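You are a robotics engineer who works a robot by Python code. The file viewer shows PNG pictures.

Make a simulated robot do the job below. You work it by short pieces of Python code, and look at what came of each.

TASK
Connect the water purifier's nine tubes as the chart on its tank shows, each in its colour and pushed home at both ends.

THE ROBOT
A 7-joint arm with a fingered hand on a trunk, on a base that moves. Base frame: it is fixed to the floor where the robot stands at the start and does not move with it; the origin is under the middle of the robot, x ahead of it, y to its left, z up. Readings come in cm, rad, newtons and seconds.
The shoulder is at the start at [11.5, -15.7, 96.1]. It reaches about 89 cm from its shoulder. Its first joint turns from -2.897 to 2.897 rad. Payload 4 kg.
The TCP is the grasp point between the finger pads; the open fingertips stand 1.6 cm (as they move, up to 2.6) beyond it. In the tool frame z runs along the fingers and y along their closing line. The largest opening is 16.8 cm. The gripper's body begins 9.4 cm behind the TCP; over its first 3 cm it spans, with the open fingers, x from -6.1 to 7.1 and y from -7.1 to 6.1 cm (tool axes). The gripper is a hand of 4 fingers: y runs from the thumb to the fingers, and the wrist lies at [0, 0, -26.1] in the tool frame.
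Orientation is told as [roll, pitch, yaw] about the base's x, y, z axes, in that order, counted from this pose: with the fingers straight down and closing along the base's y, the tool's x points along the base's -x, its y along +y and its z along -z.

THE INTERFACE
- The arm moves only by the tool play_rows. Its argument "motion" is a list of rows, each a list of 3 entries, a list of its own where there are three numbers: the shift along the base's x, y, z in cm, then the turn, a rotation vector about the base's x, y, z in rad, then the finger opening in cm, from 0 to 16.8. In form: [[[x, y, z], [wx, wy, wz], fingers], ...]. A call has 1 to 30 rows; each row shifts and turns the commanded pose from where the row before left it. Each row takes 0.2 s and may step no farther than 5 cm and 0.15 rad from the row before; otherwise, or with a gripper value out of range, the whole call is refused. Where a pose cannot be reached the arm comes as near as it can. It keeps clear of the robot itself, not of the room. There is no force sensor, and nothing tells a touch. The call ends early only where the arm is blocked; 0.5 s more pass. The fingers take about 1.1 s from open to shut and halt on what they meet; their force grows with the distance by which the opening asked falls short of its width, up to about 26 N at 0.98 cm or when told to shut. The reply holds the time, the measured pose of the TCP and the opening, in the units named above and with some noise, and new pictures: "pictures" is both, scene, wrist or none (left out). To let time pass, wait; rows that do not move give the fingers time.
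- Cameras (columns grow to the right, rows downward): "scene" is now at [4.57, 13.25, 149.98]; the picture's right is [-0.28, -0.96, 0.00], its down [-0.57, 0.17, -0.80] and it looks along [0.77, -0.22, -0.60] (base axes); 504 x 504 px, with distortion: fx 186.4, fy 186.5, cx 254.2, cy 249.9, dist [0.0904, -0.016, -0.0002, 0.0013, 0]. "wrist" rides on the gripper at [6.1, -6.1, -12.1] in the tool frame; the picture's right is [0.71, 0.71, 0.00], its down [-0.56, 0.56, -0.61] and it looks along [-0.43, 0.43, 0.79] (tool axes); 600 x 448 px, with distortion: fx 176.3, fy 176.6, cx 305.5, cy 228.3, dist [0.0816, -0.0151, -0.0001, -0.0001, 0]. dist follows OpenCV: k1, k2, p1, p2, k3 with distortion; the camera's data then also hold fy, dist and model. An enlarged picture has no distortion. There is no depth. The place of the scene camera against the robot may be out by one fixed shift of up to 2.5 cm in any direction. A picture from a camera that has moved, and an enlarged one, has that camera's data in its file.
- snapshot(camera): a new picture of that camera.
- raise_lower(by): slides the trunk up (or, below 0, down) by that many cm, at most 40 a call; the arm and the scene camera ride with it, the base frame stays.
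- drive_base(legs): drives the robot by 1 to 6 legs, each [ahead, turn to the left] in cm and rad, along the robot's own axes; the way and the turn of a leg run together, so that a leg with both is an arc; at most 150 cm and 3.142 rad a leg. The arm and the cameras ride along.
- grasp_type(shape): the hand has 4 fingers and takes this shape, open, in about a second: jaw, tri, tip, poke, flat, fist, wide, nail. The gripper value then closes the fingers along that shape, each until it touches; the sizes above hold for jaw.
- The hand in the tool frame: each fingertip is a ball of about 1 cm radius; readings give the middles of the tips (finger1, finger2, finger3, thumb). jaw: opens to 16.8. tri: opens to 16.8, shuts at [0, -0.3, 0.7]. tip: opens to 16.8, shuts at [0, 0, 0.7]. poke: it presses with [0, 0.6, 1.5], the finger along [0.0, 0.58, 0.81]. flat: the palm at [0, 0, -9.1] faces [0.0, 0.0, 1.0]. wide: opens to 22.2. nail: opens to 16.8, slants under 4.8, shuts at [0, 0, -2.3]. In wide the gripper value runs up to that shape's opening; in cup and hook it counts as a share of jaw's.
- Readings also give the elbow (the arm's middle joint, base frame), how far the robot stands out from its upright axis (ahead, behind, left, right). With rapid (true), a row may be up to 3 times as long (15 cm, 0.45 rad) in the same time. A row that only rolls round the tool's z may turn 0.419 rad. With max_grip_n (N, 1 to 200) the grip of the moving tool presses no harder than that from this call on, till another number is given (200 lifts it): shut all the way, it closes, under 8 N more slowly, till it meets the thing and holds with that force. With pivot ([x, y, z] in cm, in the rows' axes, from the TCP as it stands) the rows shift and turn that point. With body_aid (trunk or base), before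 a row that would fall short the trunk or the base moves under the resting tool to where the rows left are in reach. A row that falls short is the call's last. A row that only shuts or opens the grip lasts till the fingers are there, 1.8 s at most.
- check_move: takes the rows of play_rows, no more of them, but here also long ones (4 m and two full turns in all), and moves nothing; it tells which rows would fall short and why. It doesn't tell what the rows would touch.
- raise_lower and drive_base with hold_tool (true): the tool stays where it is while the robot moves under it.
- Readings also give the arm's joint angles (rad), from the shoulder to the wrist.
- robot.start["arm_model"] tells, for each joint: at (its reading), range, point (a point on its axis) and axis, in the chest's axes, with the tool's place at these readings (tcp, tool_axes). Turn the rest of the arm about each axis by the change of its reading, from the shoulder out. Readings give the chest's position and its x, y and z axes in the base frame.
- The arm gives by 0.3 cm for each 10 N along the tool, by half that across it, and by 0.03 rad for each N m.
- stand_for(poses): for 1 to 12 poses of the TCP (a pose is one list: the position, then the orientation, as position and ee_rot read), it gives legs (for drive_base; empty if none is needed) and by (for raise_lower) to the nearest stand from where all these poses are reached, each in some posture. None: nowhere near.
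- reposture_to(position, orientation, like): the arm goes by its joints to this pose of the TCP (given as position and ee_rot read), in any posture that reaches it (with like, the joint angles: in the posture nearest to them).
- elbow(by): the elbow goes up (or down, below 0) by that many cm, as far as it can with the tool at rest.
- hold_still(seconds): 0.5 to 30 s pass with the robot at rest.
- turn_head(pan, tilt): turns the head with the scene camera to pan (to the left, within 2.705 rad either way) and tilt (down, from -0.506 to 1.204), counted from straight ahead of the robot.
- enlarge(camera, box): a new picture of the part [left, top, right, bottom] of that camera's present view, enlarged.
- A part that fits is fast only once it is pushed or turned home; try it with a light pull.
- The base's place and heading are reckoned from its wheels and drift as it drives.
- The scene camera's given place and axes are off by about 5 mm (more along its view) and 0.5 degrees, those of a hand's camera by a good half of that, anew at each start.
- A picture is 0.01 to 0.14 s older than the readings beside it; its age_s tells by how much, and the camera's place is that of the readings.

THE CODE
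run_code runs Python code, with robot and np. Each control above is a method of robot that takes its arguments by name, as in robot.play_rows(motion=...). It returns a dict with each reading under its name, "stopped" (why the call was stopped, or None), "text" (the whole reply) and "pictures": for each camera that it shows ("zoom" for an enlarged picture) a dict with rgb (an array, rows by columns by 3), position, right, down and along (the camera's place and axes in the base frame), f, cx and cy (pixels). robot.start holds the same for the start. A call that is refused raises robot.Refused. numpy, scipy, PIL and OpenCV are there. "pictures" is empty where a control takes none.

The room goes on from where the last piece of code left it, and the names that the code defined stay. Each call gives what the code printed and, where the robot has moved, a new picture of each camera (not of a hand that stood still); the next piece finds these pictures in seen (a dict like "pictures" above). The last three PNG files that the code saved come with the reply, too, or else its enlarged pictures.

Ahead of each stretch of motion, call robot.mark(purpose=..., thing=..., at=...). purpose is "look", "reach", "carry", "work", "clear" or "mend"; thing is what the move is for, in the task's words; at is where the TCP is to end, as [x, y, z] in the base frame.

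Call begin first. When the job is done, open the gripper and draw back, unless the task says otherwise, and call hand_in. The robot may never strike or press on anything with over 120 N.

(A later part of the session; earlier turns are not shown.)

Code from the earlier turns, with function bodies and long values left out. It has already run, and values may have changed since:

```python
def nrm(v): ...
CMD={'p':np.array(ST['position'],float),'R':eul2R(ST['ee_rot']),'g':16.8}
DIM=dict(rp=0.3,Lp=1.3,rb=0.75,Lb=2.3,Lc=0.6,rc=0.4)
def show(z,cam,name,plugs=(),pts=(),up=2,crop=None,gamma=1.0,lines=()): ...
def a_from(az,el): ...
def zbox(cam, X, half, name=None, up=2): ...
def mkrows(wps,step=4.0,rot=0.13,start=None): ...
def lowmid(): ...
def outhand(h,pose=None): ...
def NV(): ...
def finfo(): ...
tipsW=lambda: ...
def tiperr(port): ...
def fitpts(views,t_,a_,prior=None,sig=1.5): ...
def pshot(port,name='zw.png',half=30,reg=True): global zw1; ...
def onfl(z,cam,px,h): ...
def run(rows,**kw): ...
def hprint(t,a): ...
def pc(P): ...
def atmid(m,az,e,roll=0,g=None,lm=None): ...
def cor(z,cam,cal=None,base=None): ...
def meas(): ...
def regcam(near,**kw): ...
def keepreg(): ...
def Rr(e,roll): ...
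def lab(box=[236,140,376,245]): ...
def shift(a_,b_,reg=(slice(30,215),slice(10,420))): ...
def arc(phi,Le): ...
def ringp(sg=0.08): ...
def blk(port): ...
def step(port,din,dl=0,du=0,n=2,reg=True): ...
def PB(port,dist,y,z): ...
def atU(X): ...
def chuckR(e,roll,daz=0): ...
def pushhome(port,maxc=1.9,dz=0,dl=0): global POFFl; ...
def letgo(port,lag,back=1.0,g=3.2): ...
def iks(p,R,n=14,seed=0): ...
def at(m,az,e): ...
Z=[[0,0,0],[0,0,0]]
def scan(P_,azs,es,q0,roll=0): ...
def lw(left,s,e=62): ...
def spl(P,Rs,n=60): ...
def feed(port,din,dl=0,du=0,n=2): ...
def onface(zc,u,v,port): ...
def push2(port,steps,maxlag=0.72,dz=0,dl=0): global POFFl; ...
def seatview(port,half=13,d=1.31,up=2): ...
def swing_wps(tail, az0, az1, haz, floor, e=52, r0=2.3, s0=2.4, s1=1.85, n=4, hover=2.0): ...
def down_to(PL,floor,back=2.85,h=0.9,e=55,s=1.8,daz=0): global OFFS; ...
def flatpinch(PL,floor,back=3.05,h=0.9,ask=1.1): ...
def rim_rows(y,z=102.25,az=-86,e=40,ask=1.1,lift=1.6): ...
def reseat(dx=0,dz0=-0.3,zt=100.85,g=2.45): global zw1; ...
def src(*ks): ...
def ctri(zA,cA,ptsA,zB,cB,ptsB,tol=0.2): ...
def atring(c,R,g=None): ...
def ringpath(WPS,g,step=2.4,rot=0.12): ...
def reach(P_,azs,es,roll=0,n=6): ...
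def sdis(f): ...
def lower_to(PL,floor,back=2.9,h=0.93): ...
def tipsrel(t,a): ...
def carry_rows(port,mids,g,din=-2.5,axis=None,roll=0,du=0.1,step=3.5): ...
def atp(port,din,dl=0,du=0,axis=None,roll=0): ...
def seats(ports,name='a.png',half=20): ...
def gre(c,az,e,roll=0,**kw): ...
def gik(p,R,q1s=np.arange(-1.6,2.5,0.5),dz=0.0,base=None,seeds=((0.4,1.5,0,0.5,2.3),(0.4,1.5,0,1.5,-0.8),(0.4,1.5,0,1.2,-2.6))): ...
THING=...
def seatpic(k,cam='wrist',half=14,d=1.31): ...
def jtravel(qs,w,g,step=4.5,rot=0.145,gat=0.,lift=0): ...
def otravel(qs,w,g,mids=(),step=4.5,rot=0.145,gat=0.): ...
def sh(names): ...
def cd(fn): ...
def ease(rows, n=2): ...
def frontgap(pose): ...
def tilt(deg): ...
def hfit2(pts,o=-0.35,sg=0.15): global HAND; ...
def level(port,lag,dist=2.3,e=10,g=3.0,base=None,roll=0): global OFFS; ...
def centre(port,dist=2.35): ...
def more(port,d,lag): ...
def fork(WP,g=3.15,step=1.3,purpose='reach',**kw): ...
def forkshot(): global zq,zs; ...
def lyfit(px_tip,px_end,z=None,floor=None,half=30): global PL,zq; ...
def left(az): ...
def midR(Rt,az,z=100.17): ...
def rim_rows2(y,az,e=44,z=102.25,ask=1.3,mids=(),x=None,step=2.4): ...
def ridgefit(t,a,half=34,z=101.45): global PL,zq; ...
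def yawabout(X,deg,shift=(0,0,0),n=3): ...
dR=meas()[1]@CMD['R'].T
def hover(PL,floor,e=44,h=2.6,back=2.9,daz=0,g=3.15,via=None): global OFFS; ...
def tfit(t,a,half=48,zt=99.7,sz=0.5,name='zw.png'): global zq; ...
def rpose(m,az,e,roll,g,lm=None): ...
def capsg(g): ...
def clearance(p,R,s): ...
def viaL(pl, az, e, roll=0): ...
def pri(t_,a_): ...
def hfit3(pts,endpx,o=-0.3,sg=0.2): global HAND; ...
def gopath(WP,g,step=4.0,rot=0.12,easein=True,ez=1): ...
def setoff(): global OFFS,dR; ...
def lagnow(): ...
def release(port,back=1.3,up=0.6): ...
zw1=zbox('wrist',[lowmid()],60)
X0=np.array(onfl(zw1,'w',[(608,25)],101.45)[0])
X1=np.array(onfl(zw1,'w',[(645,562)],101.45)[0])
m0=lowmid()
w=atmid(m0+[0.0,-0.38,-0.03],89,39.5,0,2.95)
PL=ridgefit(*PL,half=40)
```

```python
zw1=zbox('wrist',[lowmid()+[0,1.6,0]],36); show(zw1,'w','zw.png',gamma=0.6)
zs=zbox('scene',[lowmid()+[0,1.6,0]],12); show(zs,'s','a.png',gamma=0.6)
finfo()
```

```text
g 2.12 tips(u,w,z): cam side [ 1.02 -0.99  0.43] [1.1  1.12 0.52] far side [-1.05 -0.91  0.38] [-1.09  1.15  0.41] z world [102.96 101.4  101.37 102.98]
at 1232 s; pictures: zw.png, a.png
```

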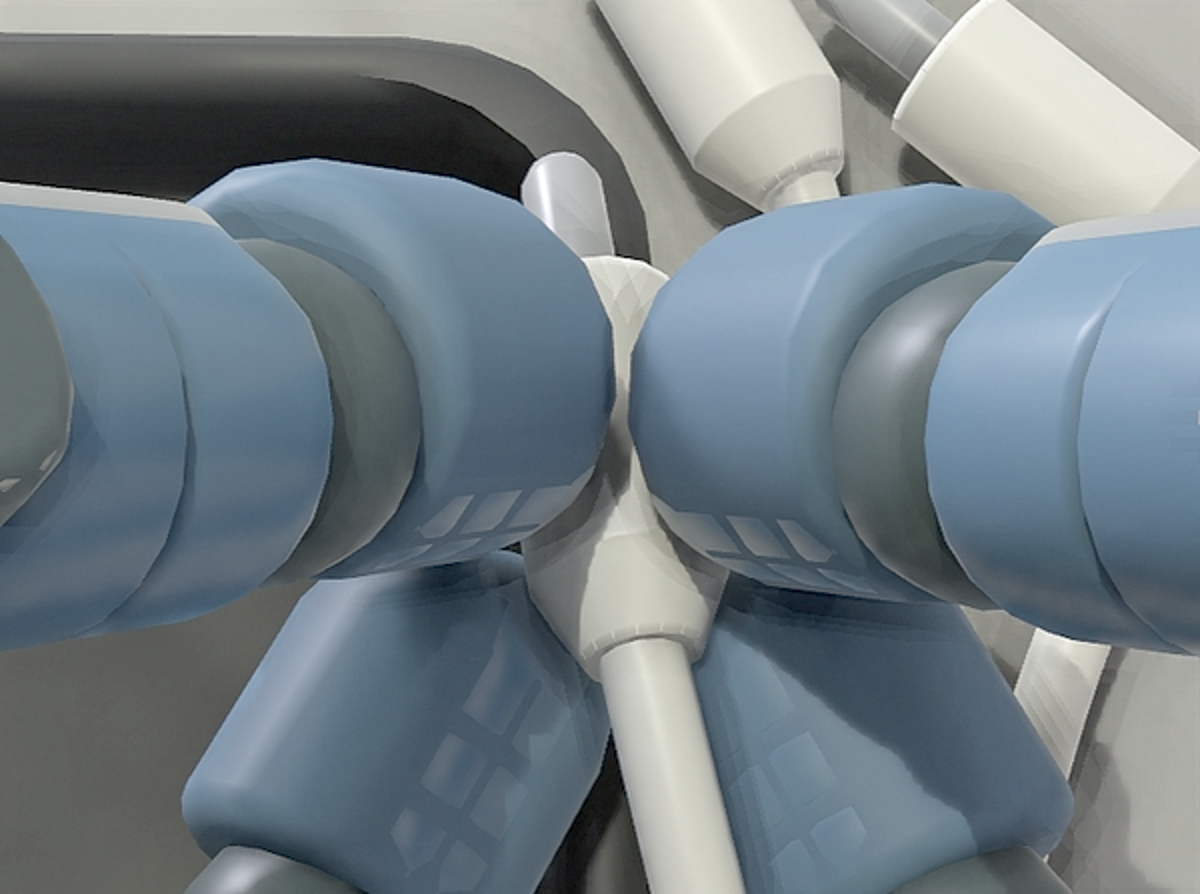

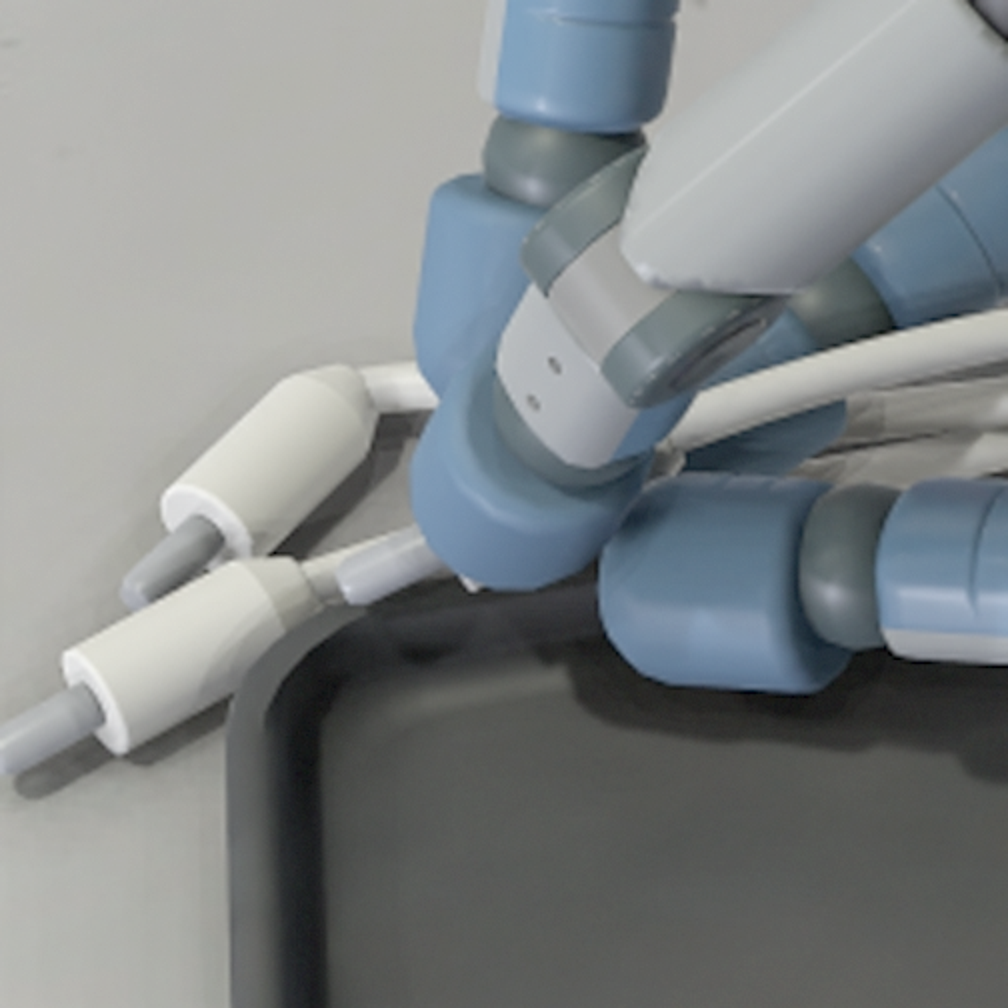

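```python
pts=[('pin',(521,190)),('pin',(601,182)),('pin',(612,252)),('tip',(558,152)),('front',(605,256)),('front',(655,267)),('side',(524,555)),('side',(727,570)),('cone',(552,630)),('cone',(716,615)),('end',(640,622)),('end',(580,660)),('end',(706,645))]
DIM['rp']=0.3
t,a=fitpts([(zw1,'w',pts)],np.array([75,17,101.2]),a_from(np.radians(100),np.radians(-15)))
DIM['rp']=0.275
HAND=hprint(t,a); tipsrel(t,a)
show(zw1,'w','zw.png',[(t,a)],gamma=0.6); show(zs,'s','a.png',[(t,a)],gamma=0.6)
```

```text
fit [ 75.01  17.22 101.28] [ 98.4 -13.6] res [-0.2 -0.5  0.8 -0.8  0.8 -0.2 -1.3  3.2  1.2 -2.  -1.8 -0.3 -1.8] sd [0.01 0.03 0.05] [0.14 0.53]
back 3.78 left 0.22 up -0.81 tip uwz [1.32 0.51 3.41] theta 26.1 lat 8.7
tips back,left,up [[3.01, -1.09, 1.0], [3.94, -0.8, -0.83], [3.62, 1.24, -0.79], [2.57, 0.97, 1.12]] dist [1.48 1.15 1.47 1.48]
at 1232 s; pictures: zw.png, a.png
```

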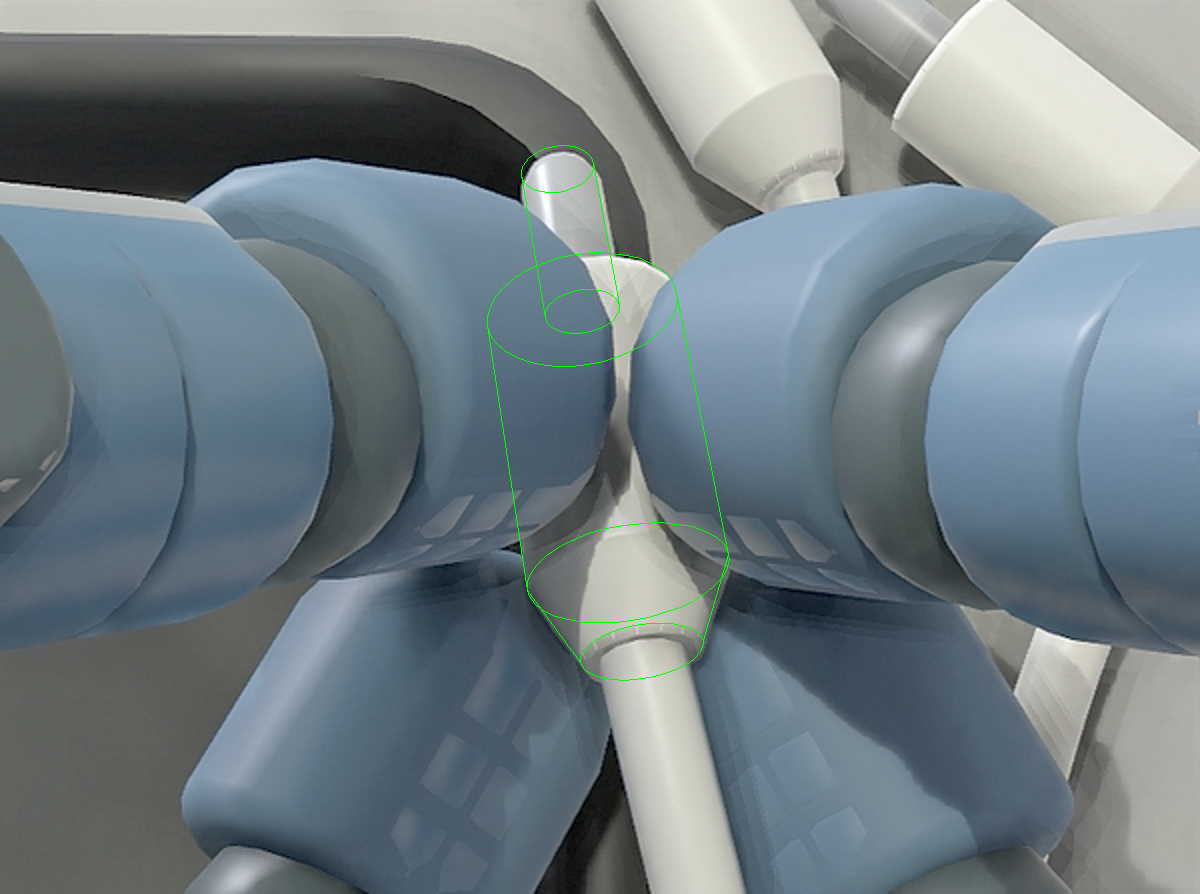

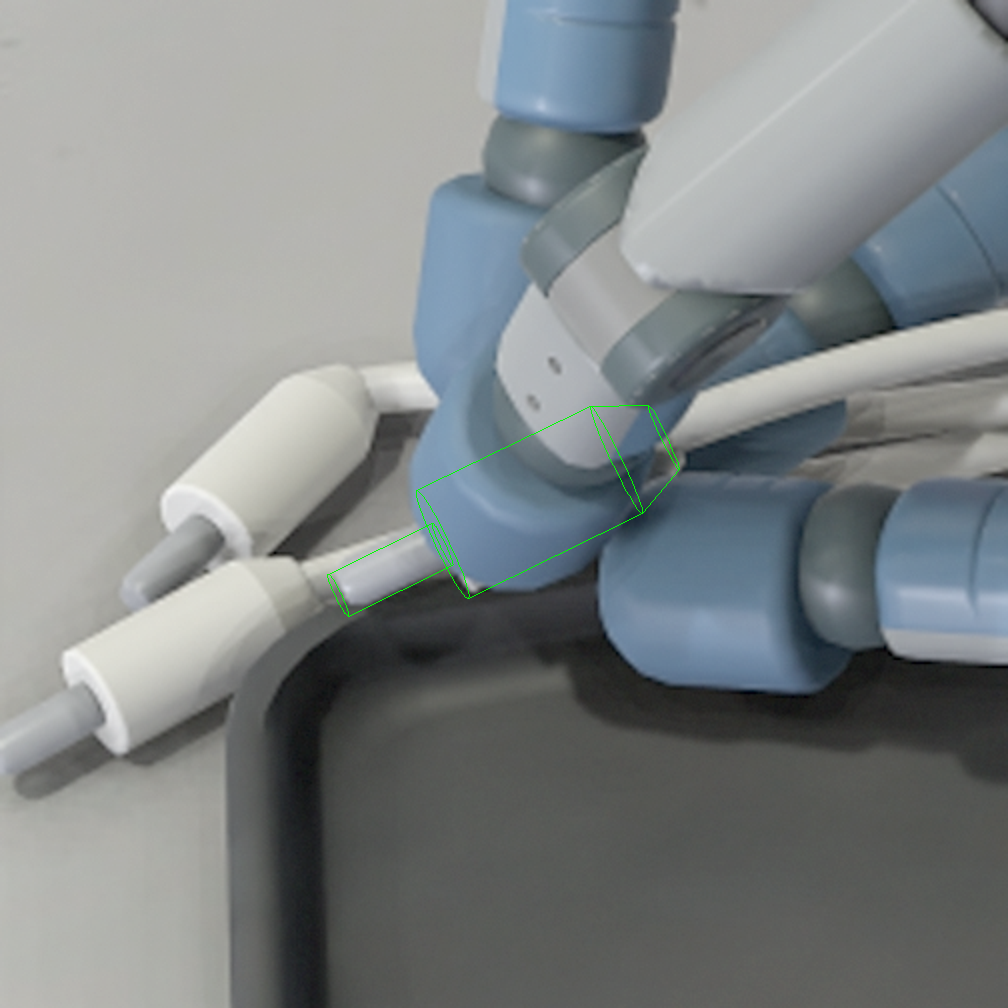

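```python
run([Z+[1.4]],max_grip_n=8,quiet=True); finfo()
robot.mark(purpose='carry',thing=THING,at=(CMD['p']+[0.3,0,3]).tolist())
run([[[0,0,0.3],[0,0,0],0.8],[[0.1,0,1.2],[0,0,0],0.8],[[0.2,0,1.5],[0,0,0],0.8]],max_grip_n=14); finfo()
zw1=zbox('wrist',[lowmid()+[0,1.6,0]],36); show(zw1,'w','zw.png',[outhand(HAND)],gamma=0.6)
zs=zbox('scene',[lowmid()+[0,1.6,0]],12); show(zs,'s','a.png',[outhand(HAND)],gamma=0.6)
```

```text
g 2.2 tips(u,w,z): cam side [ 1.02 -0.99  0.43] [1.11 1.11 0.42] far side [-1.05 -0.91  0.38] [-1.09  1.15  0.41] z world [102.96 101.41 101.37 103.05]
t 1233.9 stop None cmd [ 76.24  13.36 105.  ] read-cmd [-0.51  0.26  0.55] g 1.98 q [ 0.08  0.26  0.58  1.53 -1.4   0.74  1.64]
   err [-0.56  0.33  0.33] [-0.01  0.01 -0.01]
g 1.98 tips(u,w,z): cam side [ 0.94 -0.9   0.36] [0.98 0.93 0.45] far side [-0.96 -0.95  0.45] [-1.04  1.03  0.35] z world [105.82 104.3  104.31 105.79]
at 1234 s; pictures: scene, wrist, zw.png, a.png
```

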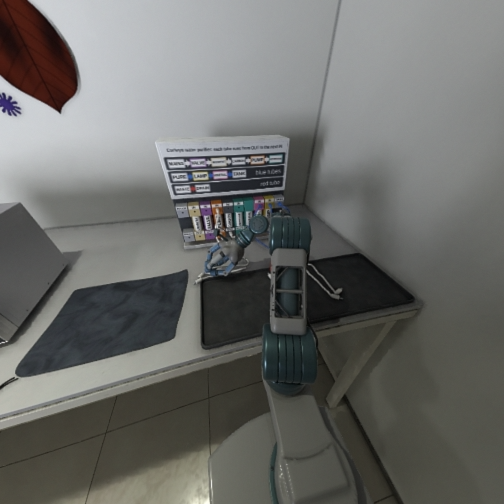

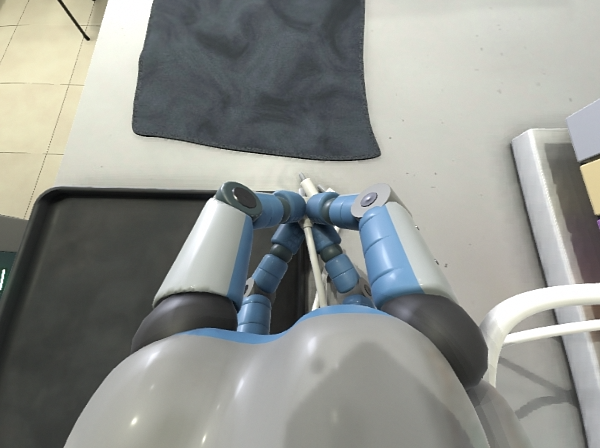

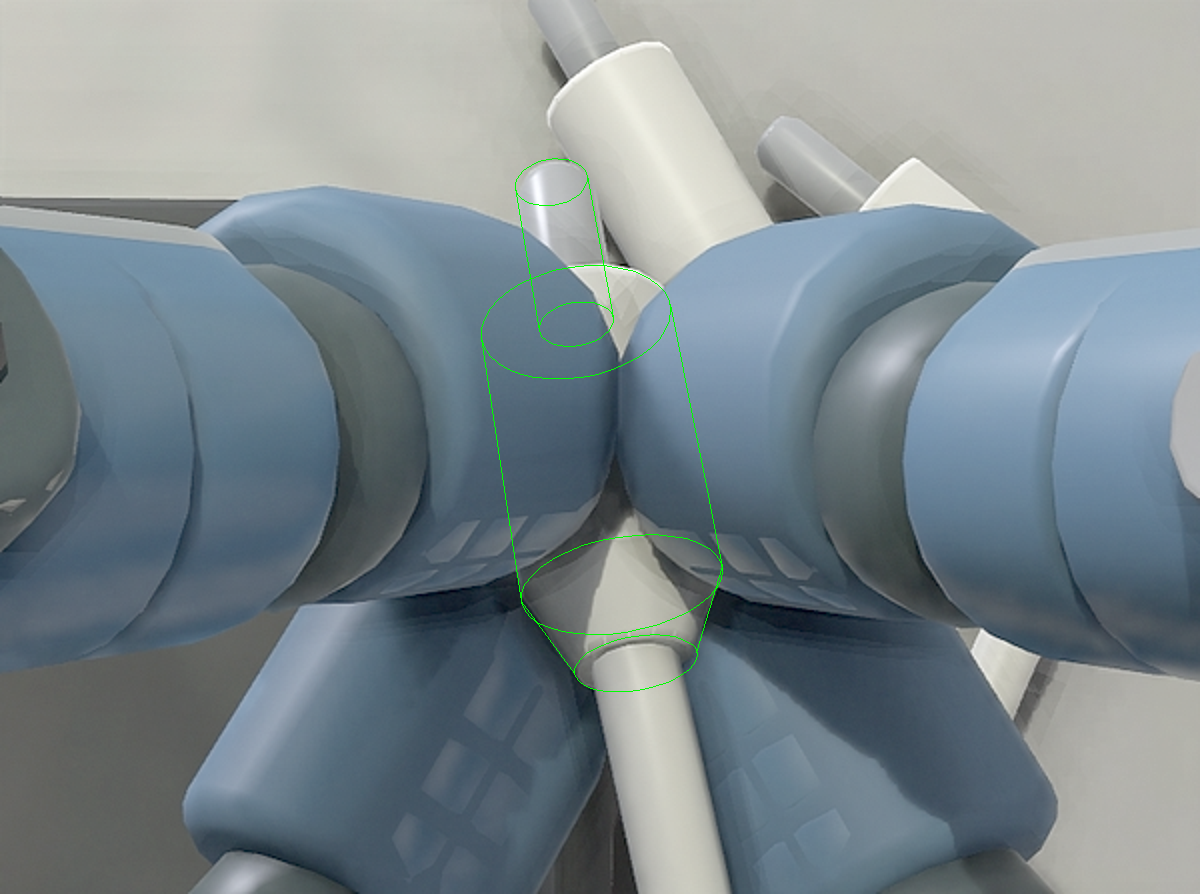

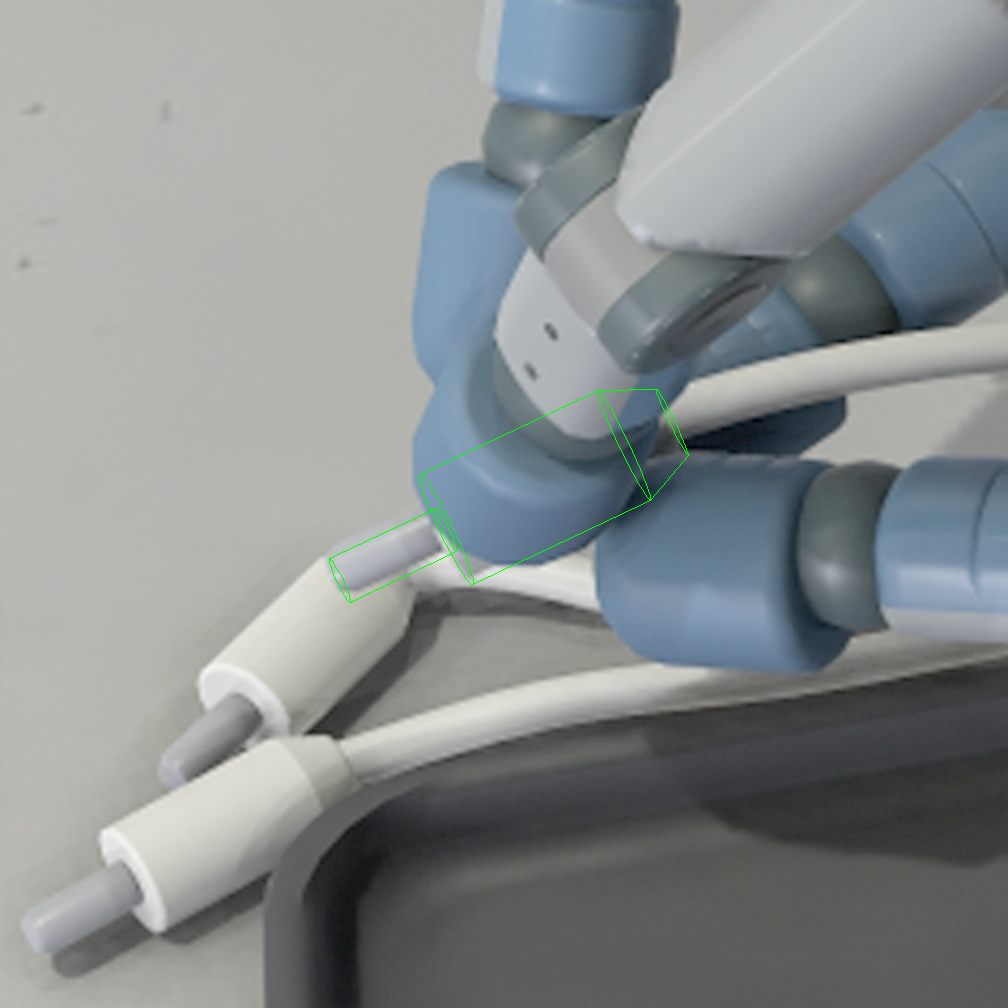

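```python
port='T5'; ROLL=0
OFFS=np.array([-0.55,0.35,0.5])
rows,ok,w=carry_rows(port,[((75.5,9,109.5),68,37),((76,2,115),35,32),((83,-2.5,119),3,27)],0.8,din=-4,axis=tilt(1.5),roll=ROLL,step=3.0)
d,r_,g=rows[0]
rows=[[(np.array(d)*f).tolist(),(np.array(r_)*f).tolist(),g] for f in (0.35,0.65)]+rows[1:]
rows=ease(rows,2)
print(ok,len(rows),w[0])
if ok:
    robot.mark(purpose='carry',thing=THING,at=w[0].tolist())
    run(rows,max_grip_n=14); finfo()
    pshot(port,half=34)
```

```text
14 rows: every row is in reach
True 18 [ 92.22  -3.32 118.97]
t 1238.1 stop None cmd [ 92.22  -3.32 118.97] read-cmd [-0.6   0.19  0.48] g 1.88 q [-0.4   0.52  0.07  1.85  0.11  0.07  2.33]
   err [-0.56  0.32  0.36] [ 0.01  0.   -0.01]
g 1.88 tips(u,w,z): cam side [ 0.94 -0.9   0.36] [0.98 0.93 0.45] far side [-0.96 -0.95  0.45] [-1.    1.03  0.54] z world [120.08 118.32 118.13 119.97]
reg ['T5', 'T4', 'T2', 'T1', 'B1', 'B0'] [ 0.05 -0.07  0.12] sd [0.02 0.01 0.02] rms 0.42
tip-port [-3.95 -0.13  0.06]
at 1238 s; pictures: scene, wrist, zw.png
```

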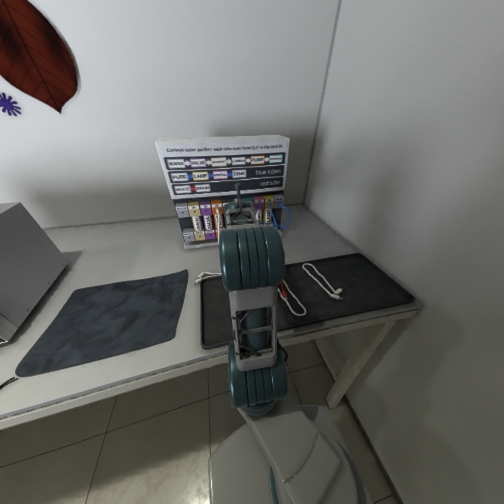

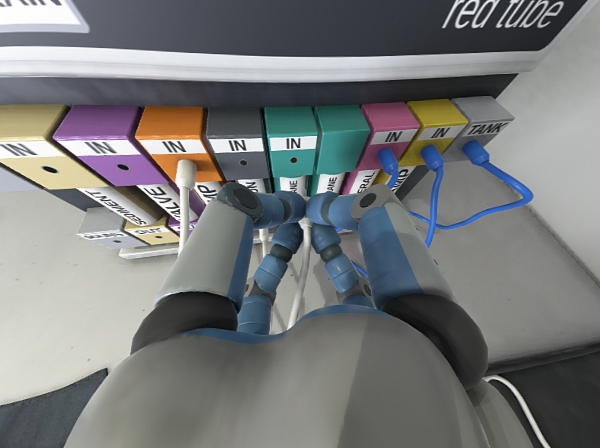

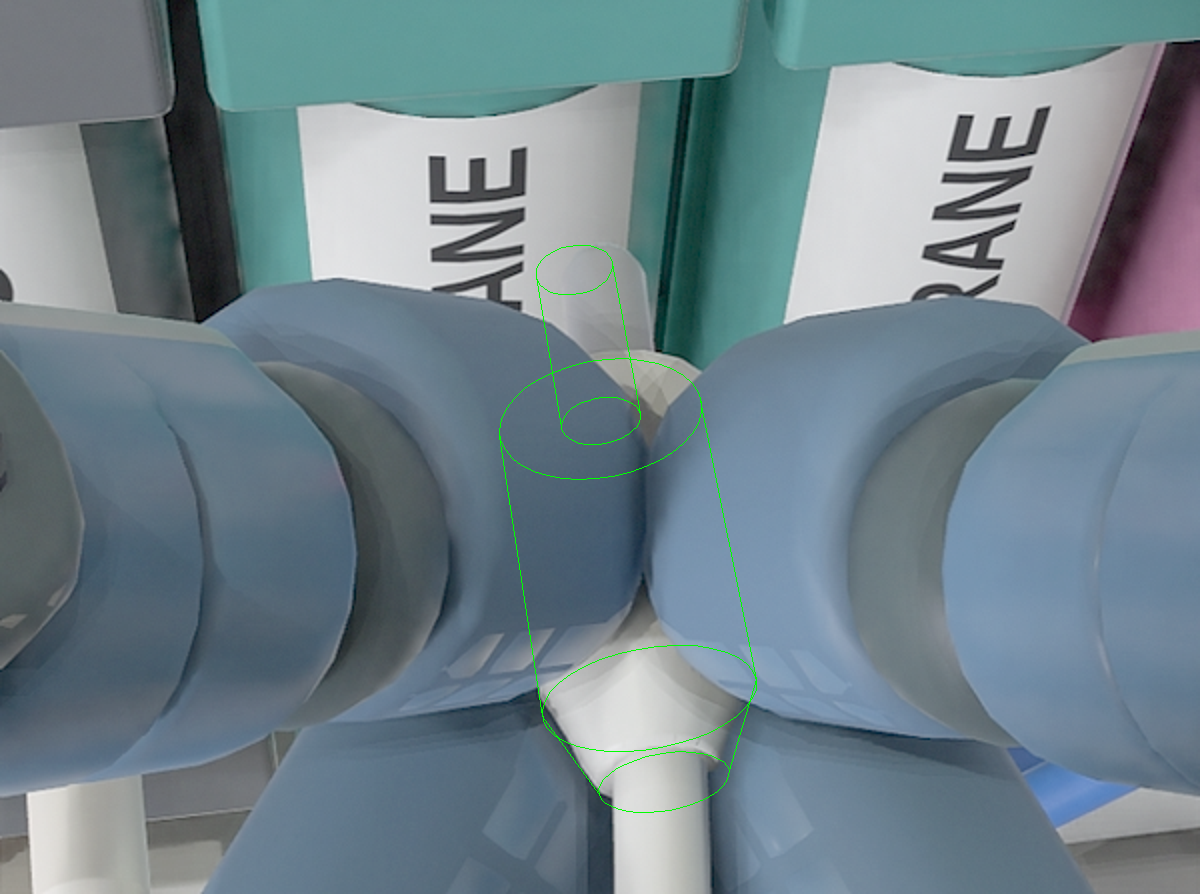

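```python
im=show(zw1,'w','a.png',gamma=1.6,up=4,crop=[250,100,400,420])
```

```text
at 1238 s; pictures: a.png
```

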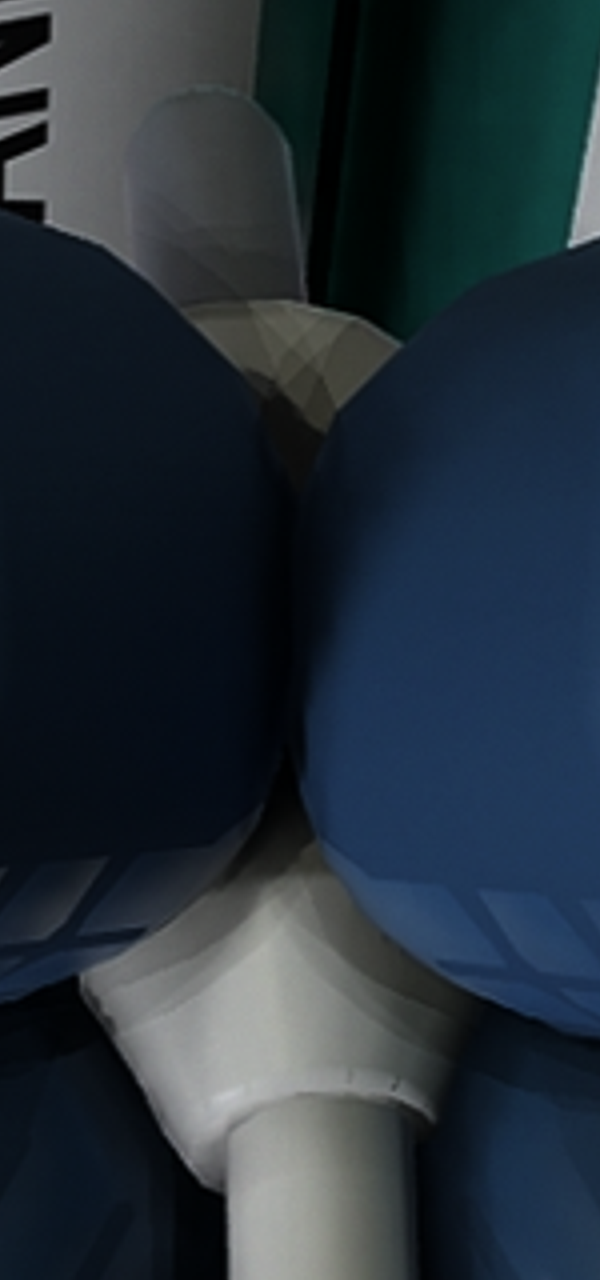

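```python
def hfit4(pts,prior=None):
    global HAND
    DIM['rp']=0.31
    t,a=fitpts([(zw1,'w',pts)],*outhand(HAND),prior=prior)
    DIM['rp']=0.275
    HAND=hprint(t,a); tipsrel(t,a)
    return t,a
pts=[('pin',(562,285)),('pin',(567,330)),('pin',(646,277)),('pin',(653.5,347)),('tip',(602.5,243)),('front',(630,349.5)),('front',(685,362.5)),('cone',(555,720)),('cone',(587.5,780)),('side',(540,690)),('end',(660,735)),('end',(717,757)),('end',(600,765))]
t,a=hfit4(pts)
show(zw1,'w','a.png',[(t,a)],gamma=0.7)
print(tiperr(port))
setoff()
w=atp(port,-0.6,0,0.03,tilt(1),ROLL)
robot.mark(purpose='work',thing=THING,at=w[0].tolist())
rows=ease(mkrows([(w[0],w[1],0.8,1.2)]),1)
run(rows,max_grip_n=14)
pshot(port,half=28)
```

```text
fit [ 95.55  -3.55 119.11] [-5.9  1.5] res [-0.7 -1.2  0.7  1.1 -0.1 -0.9  0.4 -1.5  2.6 -0.1 -2.8  1.4  3.1] sd [0.05 0.01 0.06] [0.13 0.58]
back 3.83 left 0.04 up -0.66 tip uwz [1.29 0.32 3.63] theta 26.1 lat 5.4
tips back,left,up [[3.19, -0.84, 1.18], [3.95, -0.94, -0.56], [3.7, 1.01, -0.76], [2.93, 0.97, 1.06]] dist [1.45 1.09 1.27 1.43]
[-3.79 -0.36 -0.05]
t 1239.6 stop None cmd [ 95.41  -3.35 119.09] read-cmd [-0.44  0.17  0.52] g 1.88 q [-0.33  0.48  0.16  1.72  0.01  0.12  2.31]
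   err [-0.45  0.1   0.48] [ 0.01  0.   -0.01]
reg ['T5', 'T2', 'T1', 'B0'] [0.   0.1  0.01] sd [0.02 0.01 0.02] rms 0.32
tip-port [-0.55 -0.05  0.04]
at 1240 s; pictures: scene, wrist, a.png, zw.png
```

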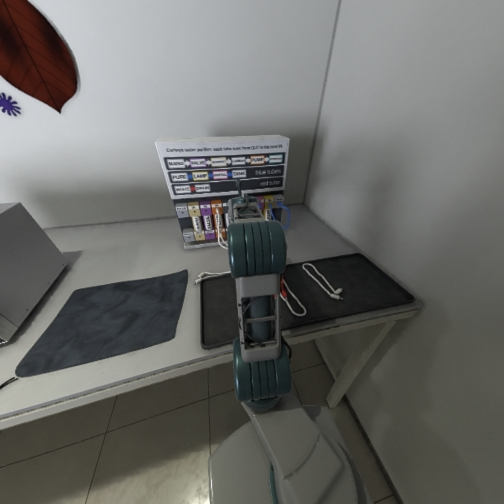

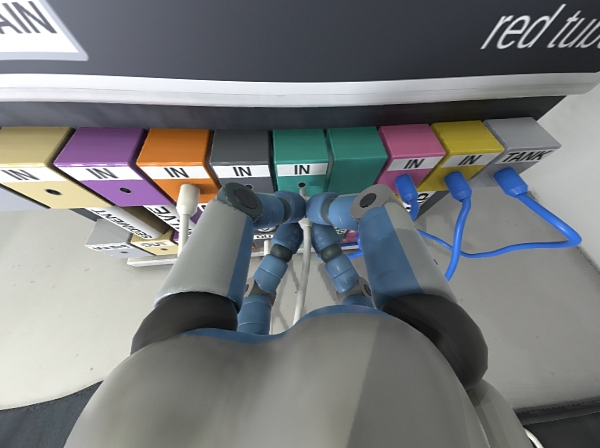

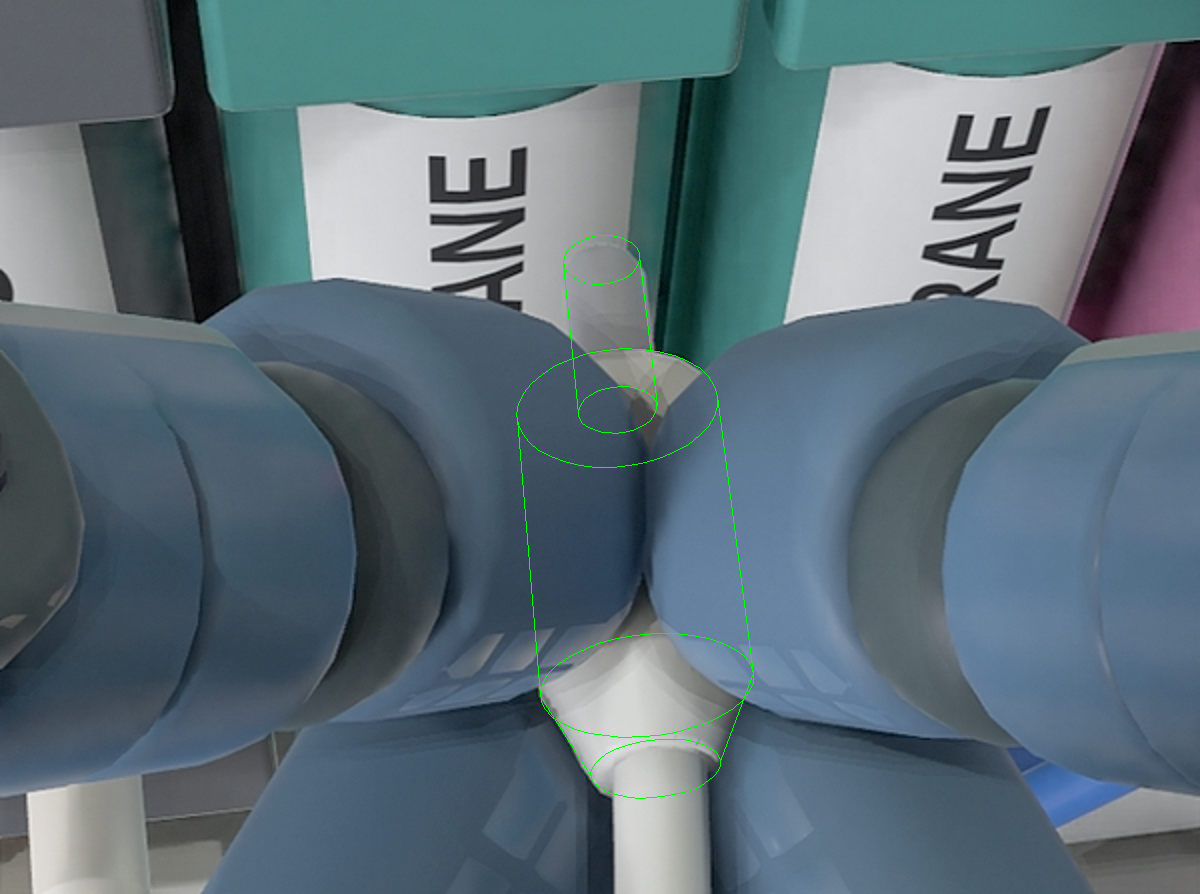

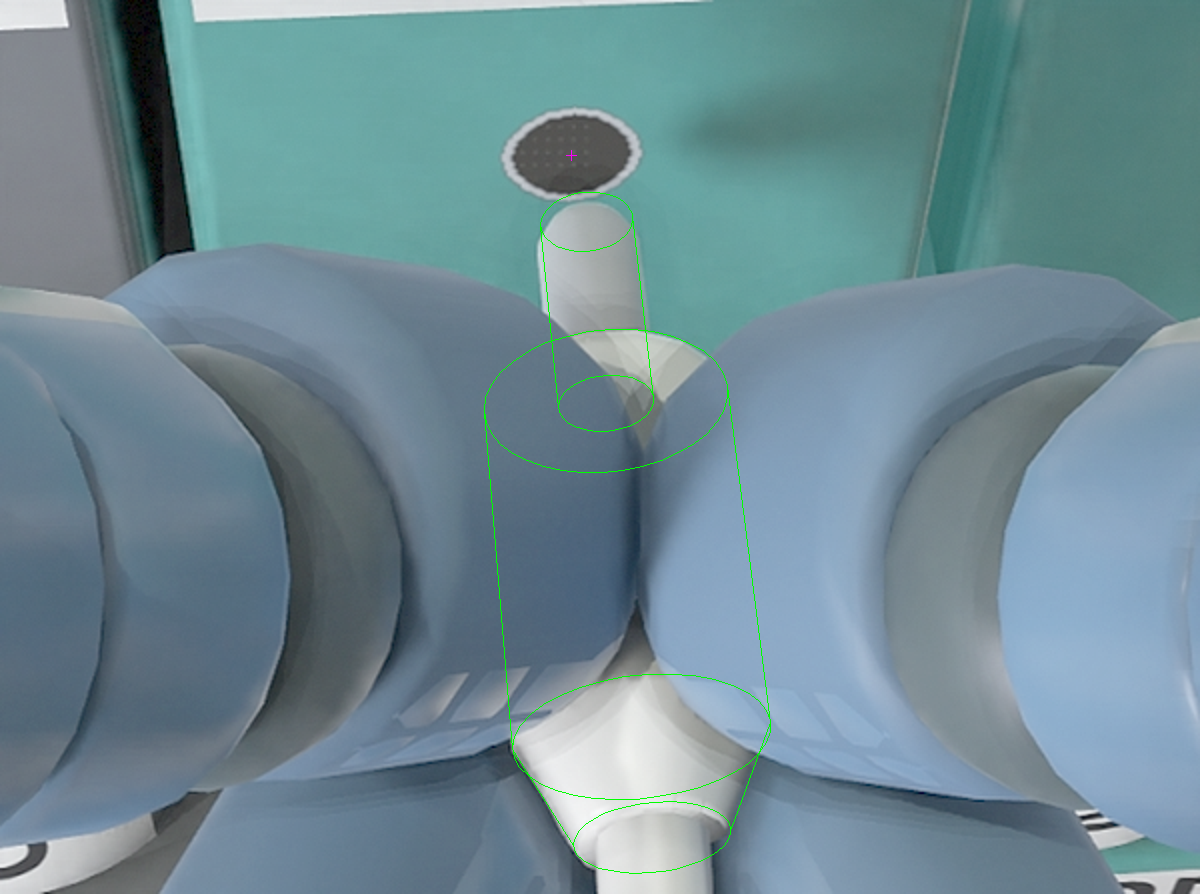

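```python
p0=meas()[0].copy(); c0=CMD['p'].copy()
robot.mark(purpose='work',thing=THING,at=(CMD['p']+NV()*2.0).tolist())
feed(port,0.45,0.05,-0.02)
feed(port,0.4,0,-0.01)
if lagnow()<0.25: e_=feed(port,0.45,0,-0.03)
pshot(port,half=28,reg=False)
```

```text
tip [-0.08  0.03 -0.01] lag [-0.43  0.22  0.45] g 1.88
   cmd 0.45 adv 0.47
tip [0.32 0.1  0.04] lag [-0.43  0.29  0.51] g 1.84
   cmd 0.85 adv 0.87
tip [ 0.65  0.12 -0.1 ] lag [-0.55  0.31  0.41] g 1.84
   cmd 1.30 adv 1.19
tip-port [ 0.65  0.12 -0.1 ]
at 1242 s; pictures: scene, wrist, zw.png
```

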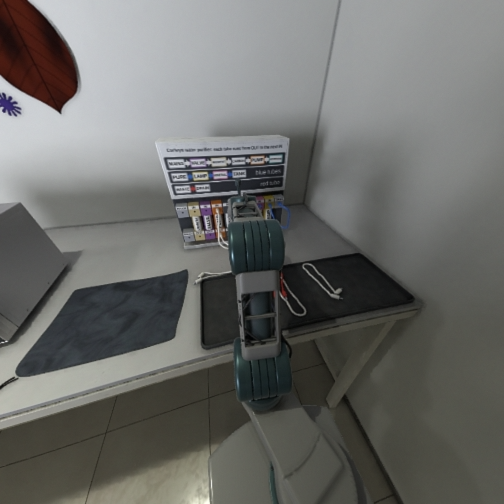

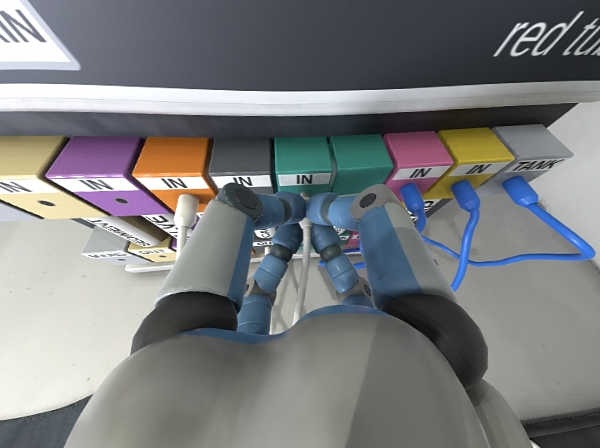

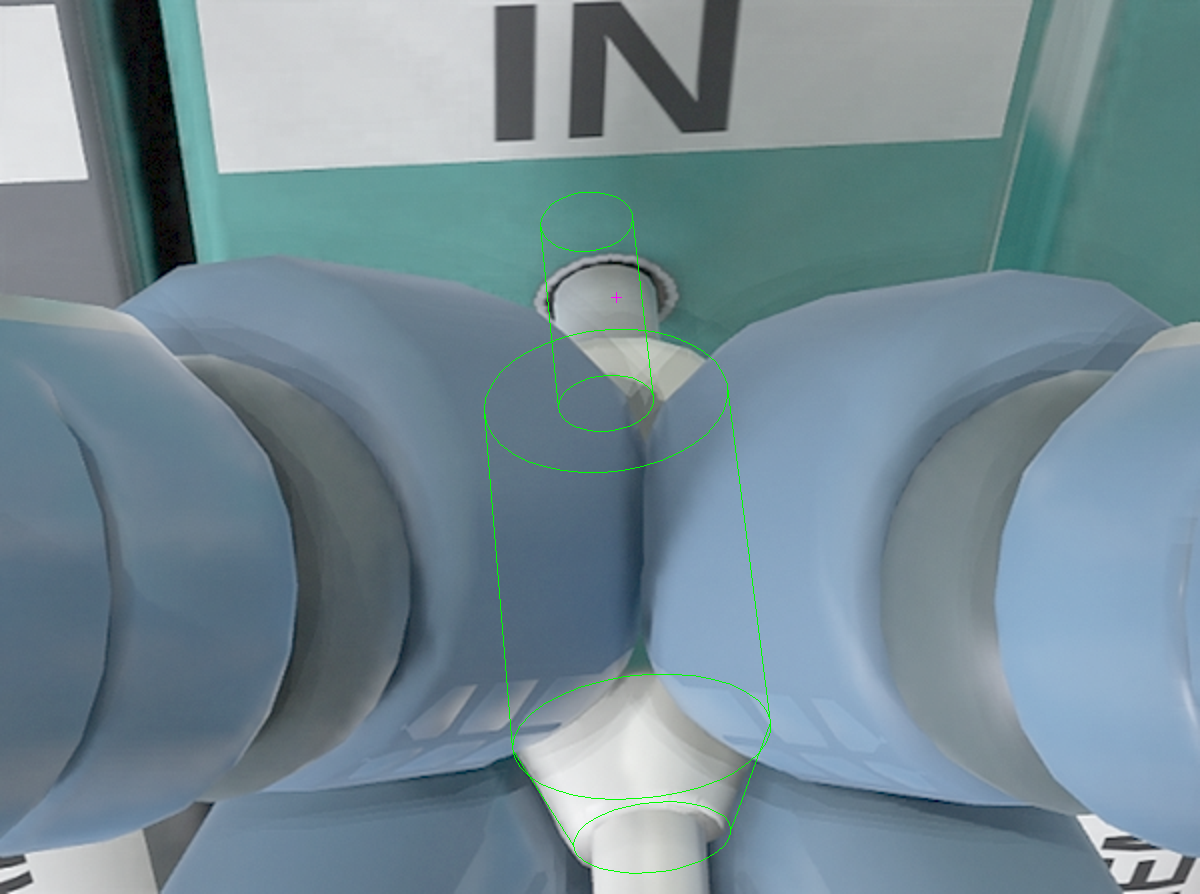

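```python
def pushhome(port,steps=(0.35,0.28,0.25,0.22,0.18,0.15),dl0=0,du=-0.02):
    prev=None; clicked=False
    for k,d in enumerate(steps):
        e_=feed(port,d,dl0 if k==0 else 0,du,n=1)
        if clicked: break
        if prev is not None and e_[0]-prev>d+0.05 and e_[0]>1.2: clicked=True
        prev=e_[0]
        if lagnow()>0.85: break
    pshot(port,half=28,reg=False); finfo()
pushhome(port,dl0=-0.05)
```

```text
tip [ 0.88  0.06 -0.09] lag [-0.67  0.31  0.44] g 1.84
   cmd 1.65 adv 1.43
tip [ 1.06  0.12 -0.09] lag [-0.77  0.36  0.46] g 1.88
   cmd 1.93 adv 1.61
tip [ 1.04  0.02 -0.03] lag [-1.04  0.28  0.54] g 1.88
   cmd 2.18 adv 1.59
tip [ 1.15  0.03 -0.07] lag [-1.15  0.3   0.53] g 1.89
   cmd 2.40 adv 1.70
tip [ 1.5   0.02 -0.07] lag [-0.98  0.28  0.53] g 1.89
   cmd 2.58 adv 2.04
tip [ 1.55  0.02 -0.1 ] lag [-1.07  0.28  0.53] g 1.87
   cmd 2.73 adv 2.10
tip-port [ 1.55  0.02 -0.1 ]
g 1.87 tips(u,w,z): cam side [ 0.81 -0.85  0.41] [0.88 0.89 0.35] far side [-0.96 -0.95  0.45] [-1.    1.03  0.54] z world [120.03 118.42 118.27 120.05]
at 1245 s; pictures: scene, wrist, zw.png
```

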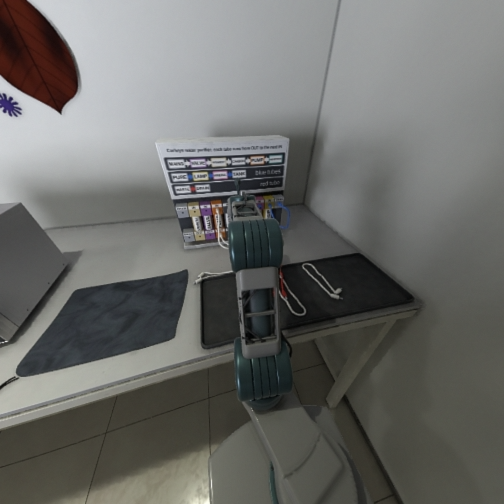

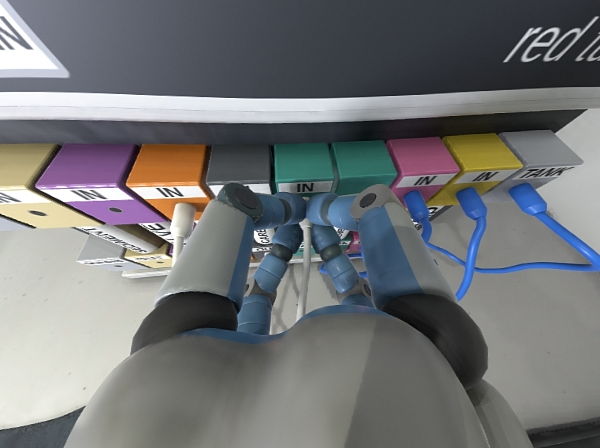

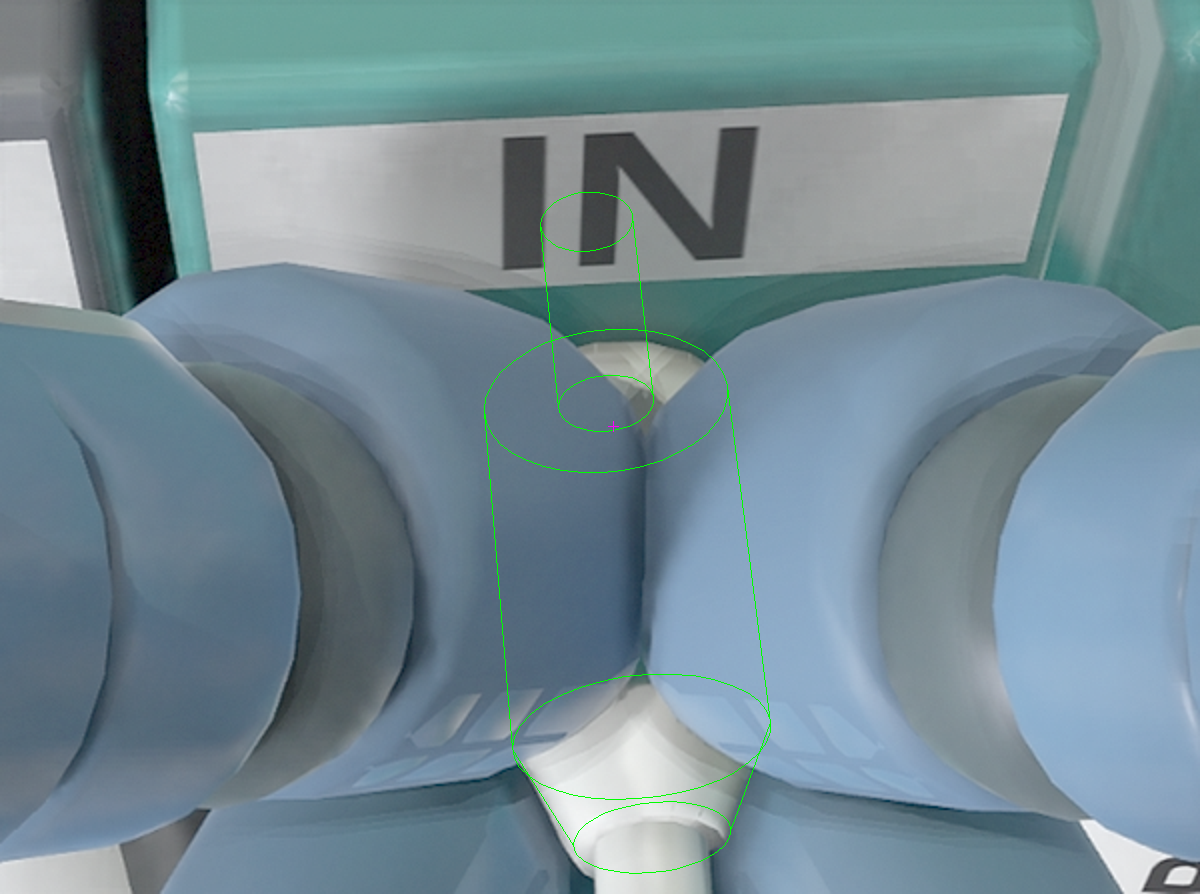

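```python
release(port,back=1.3,up=0.7)
w_=robot.snapshot(camera='scene')['pictures']['scene']
```

```text
reg ['B5', 'T2', 'T1', 'B0'] [ 0.14 -0.02  0.05] sd [0.03 0.03 0.03] rms 0.52
T5 depth 1.34 gap -0.03
at 1248 s; pictures: scene, wrist, zw.png
```

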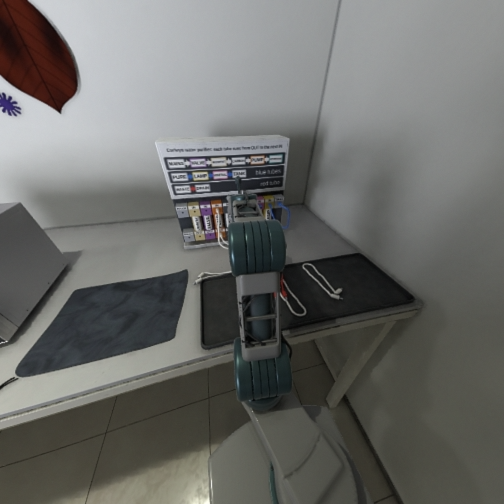

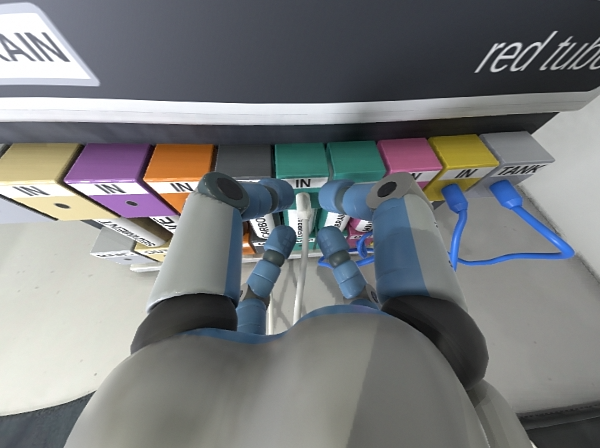

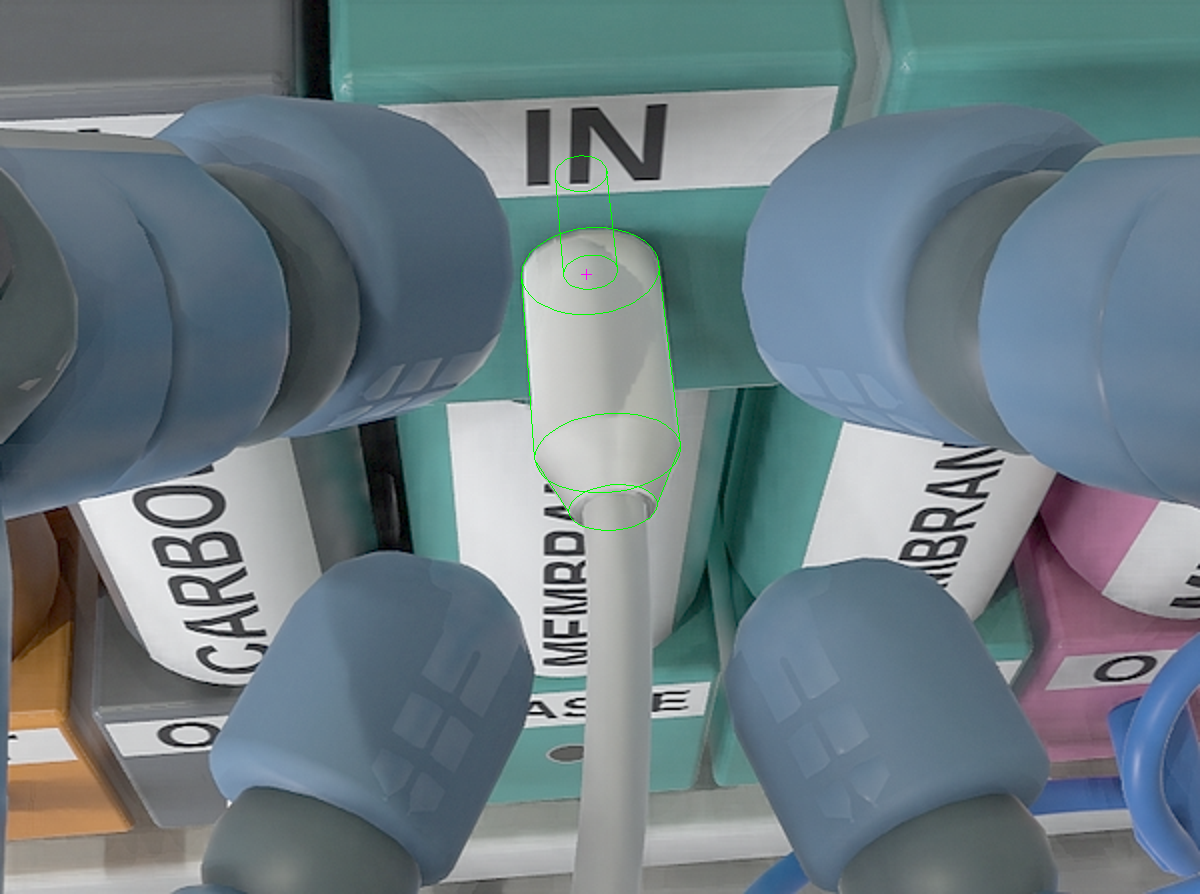

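```python
zs=robot.enlarge(camera='scene',box=[295,255,355,315])['pictures']['zoom']
show(zs,'s','a.png',gamma=0.6)
zs2=robot.enlarge(camera='scene',box=[188,258,228,298])['pictures']['zoom']
show(zs2,'s','b.png',gamma=0.7)
```

```text
at 1248 s; pictures: a.png, b.png
```

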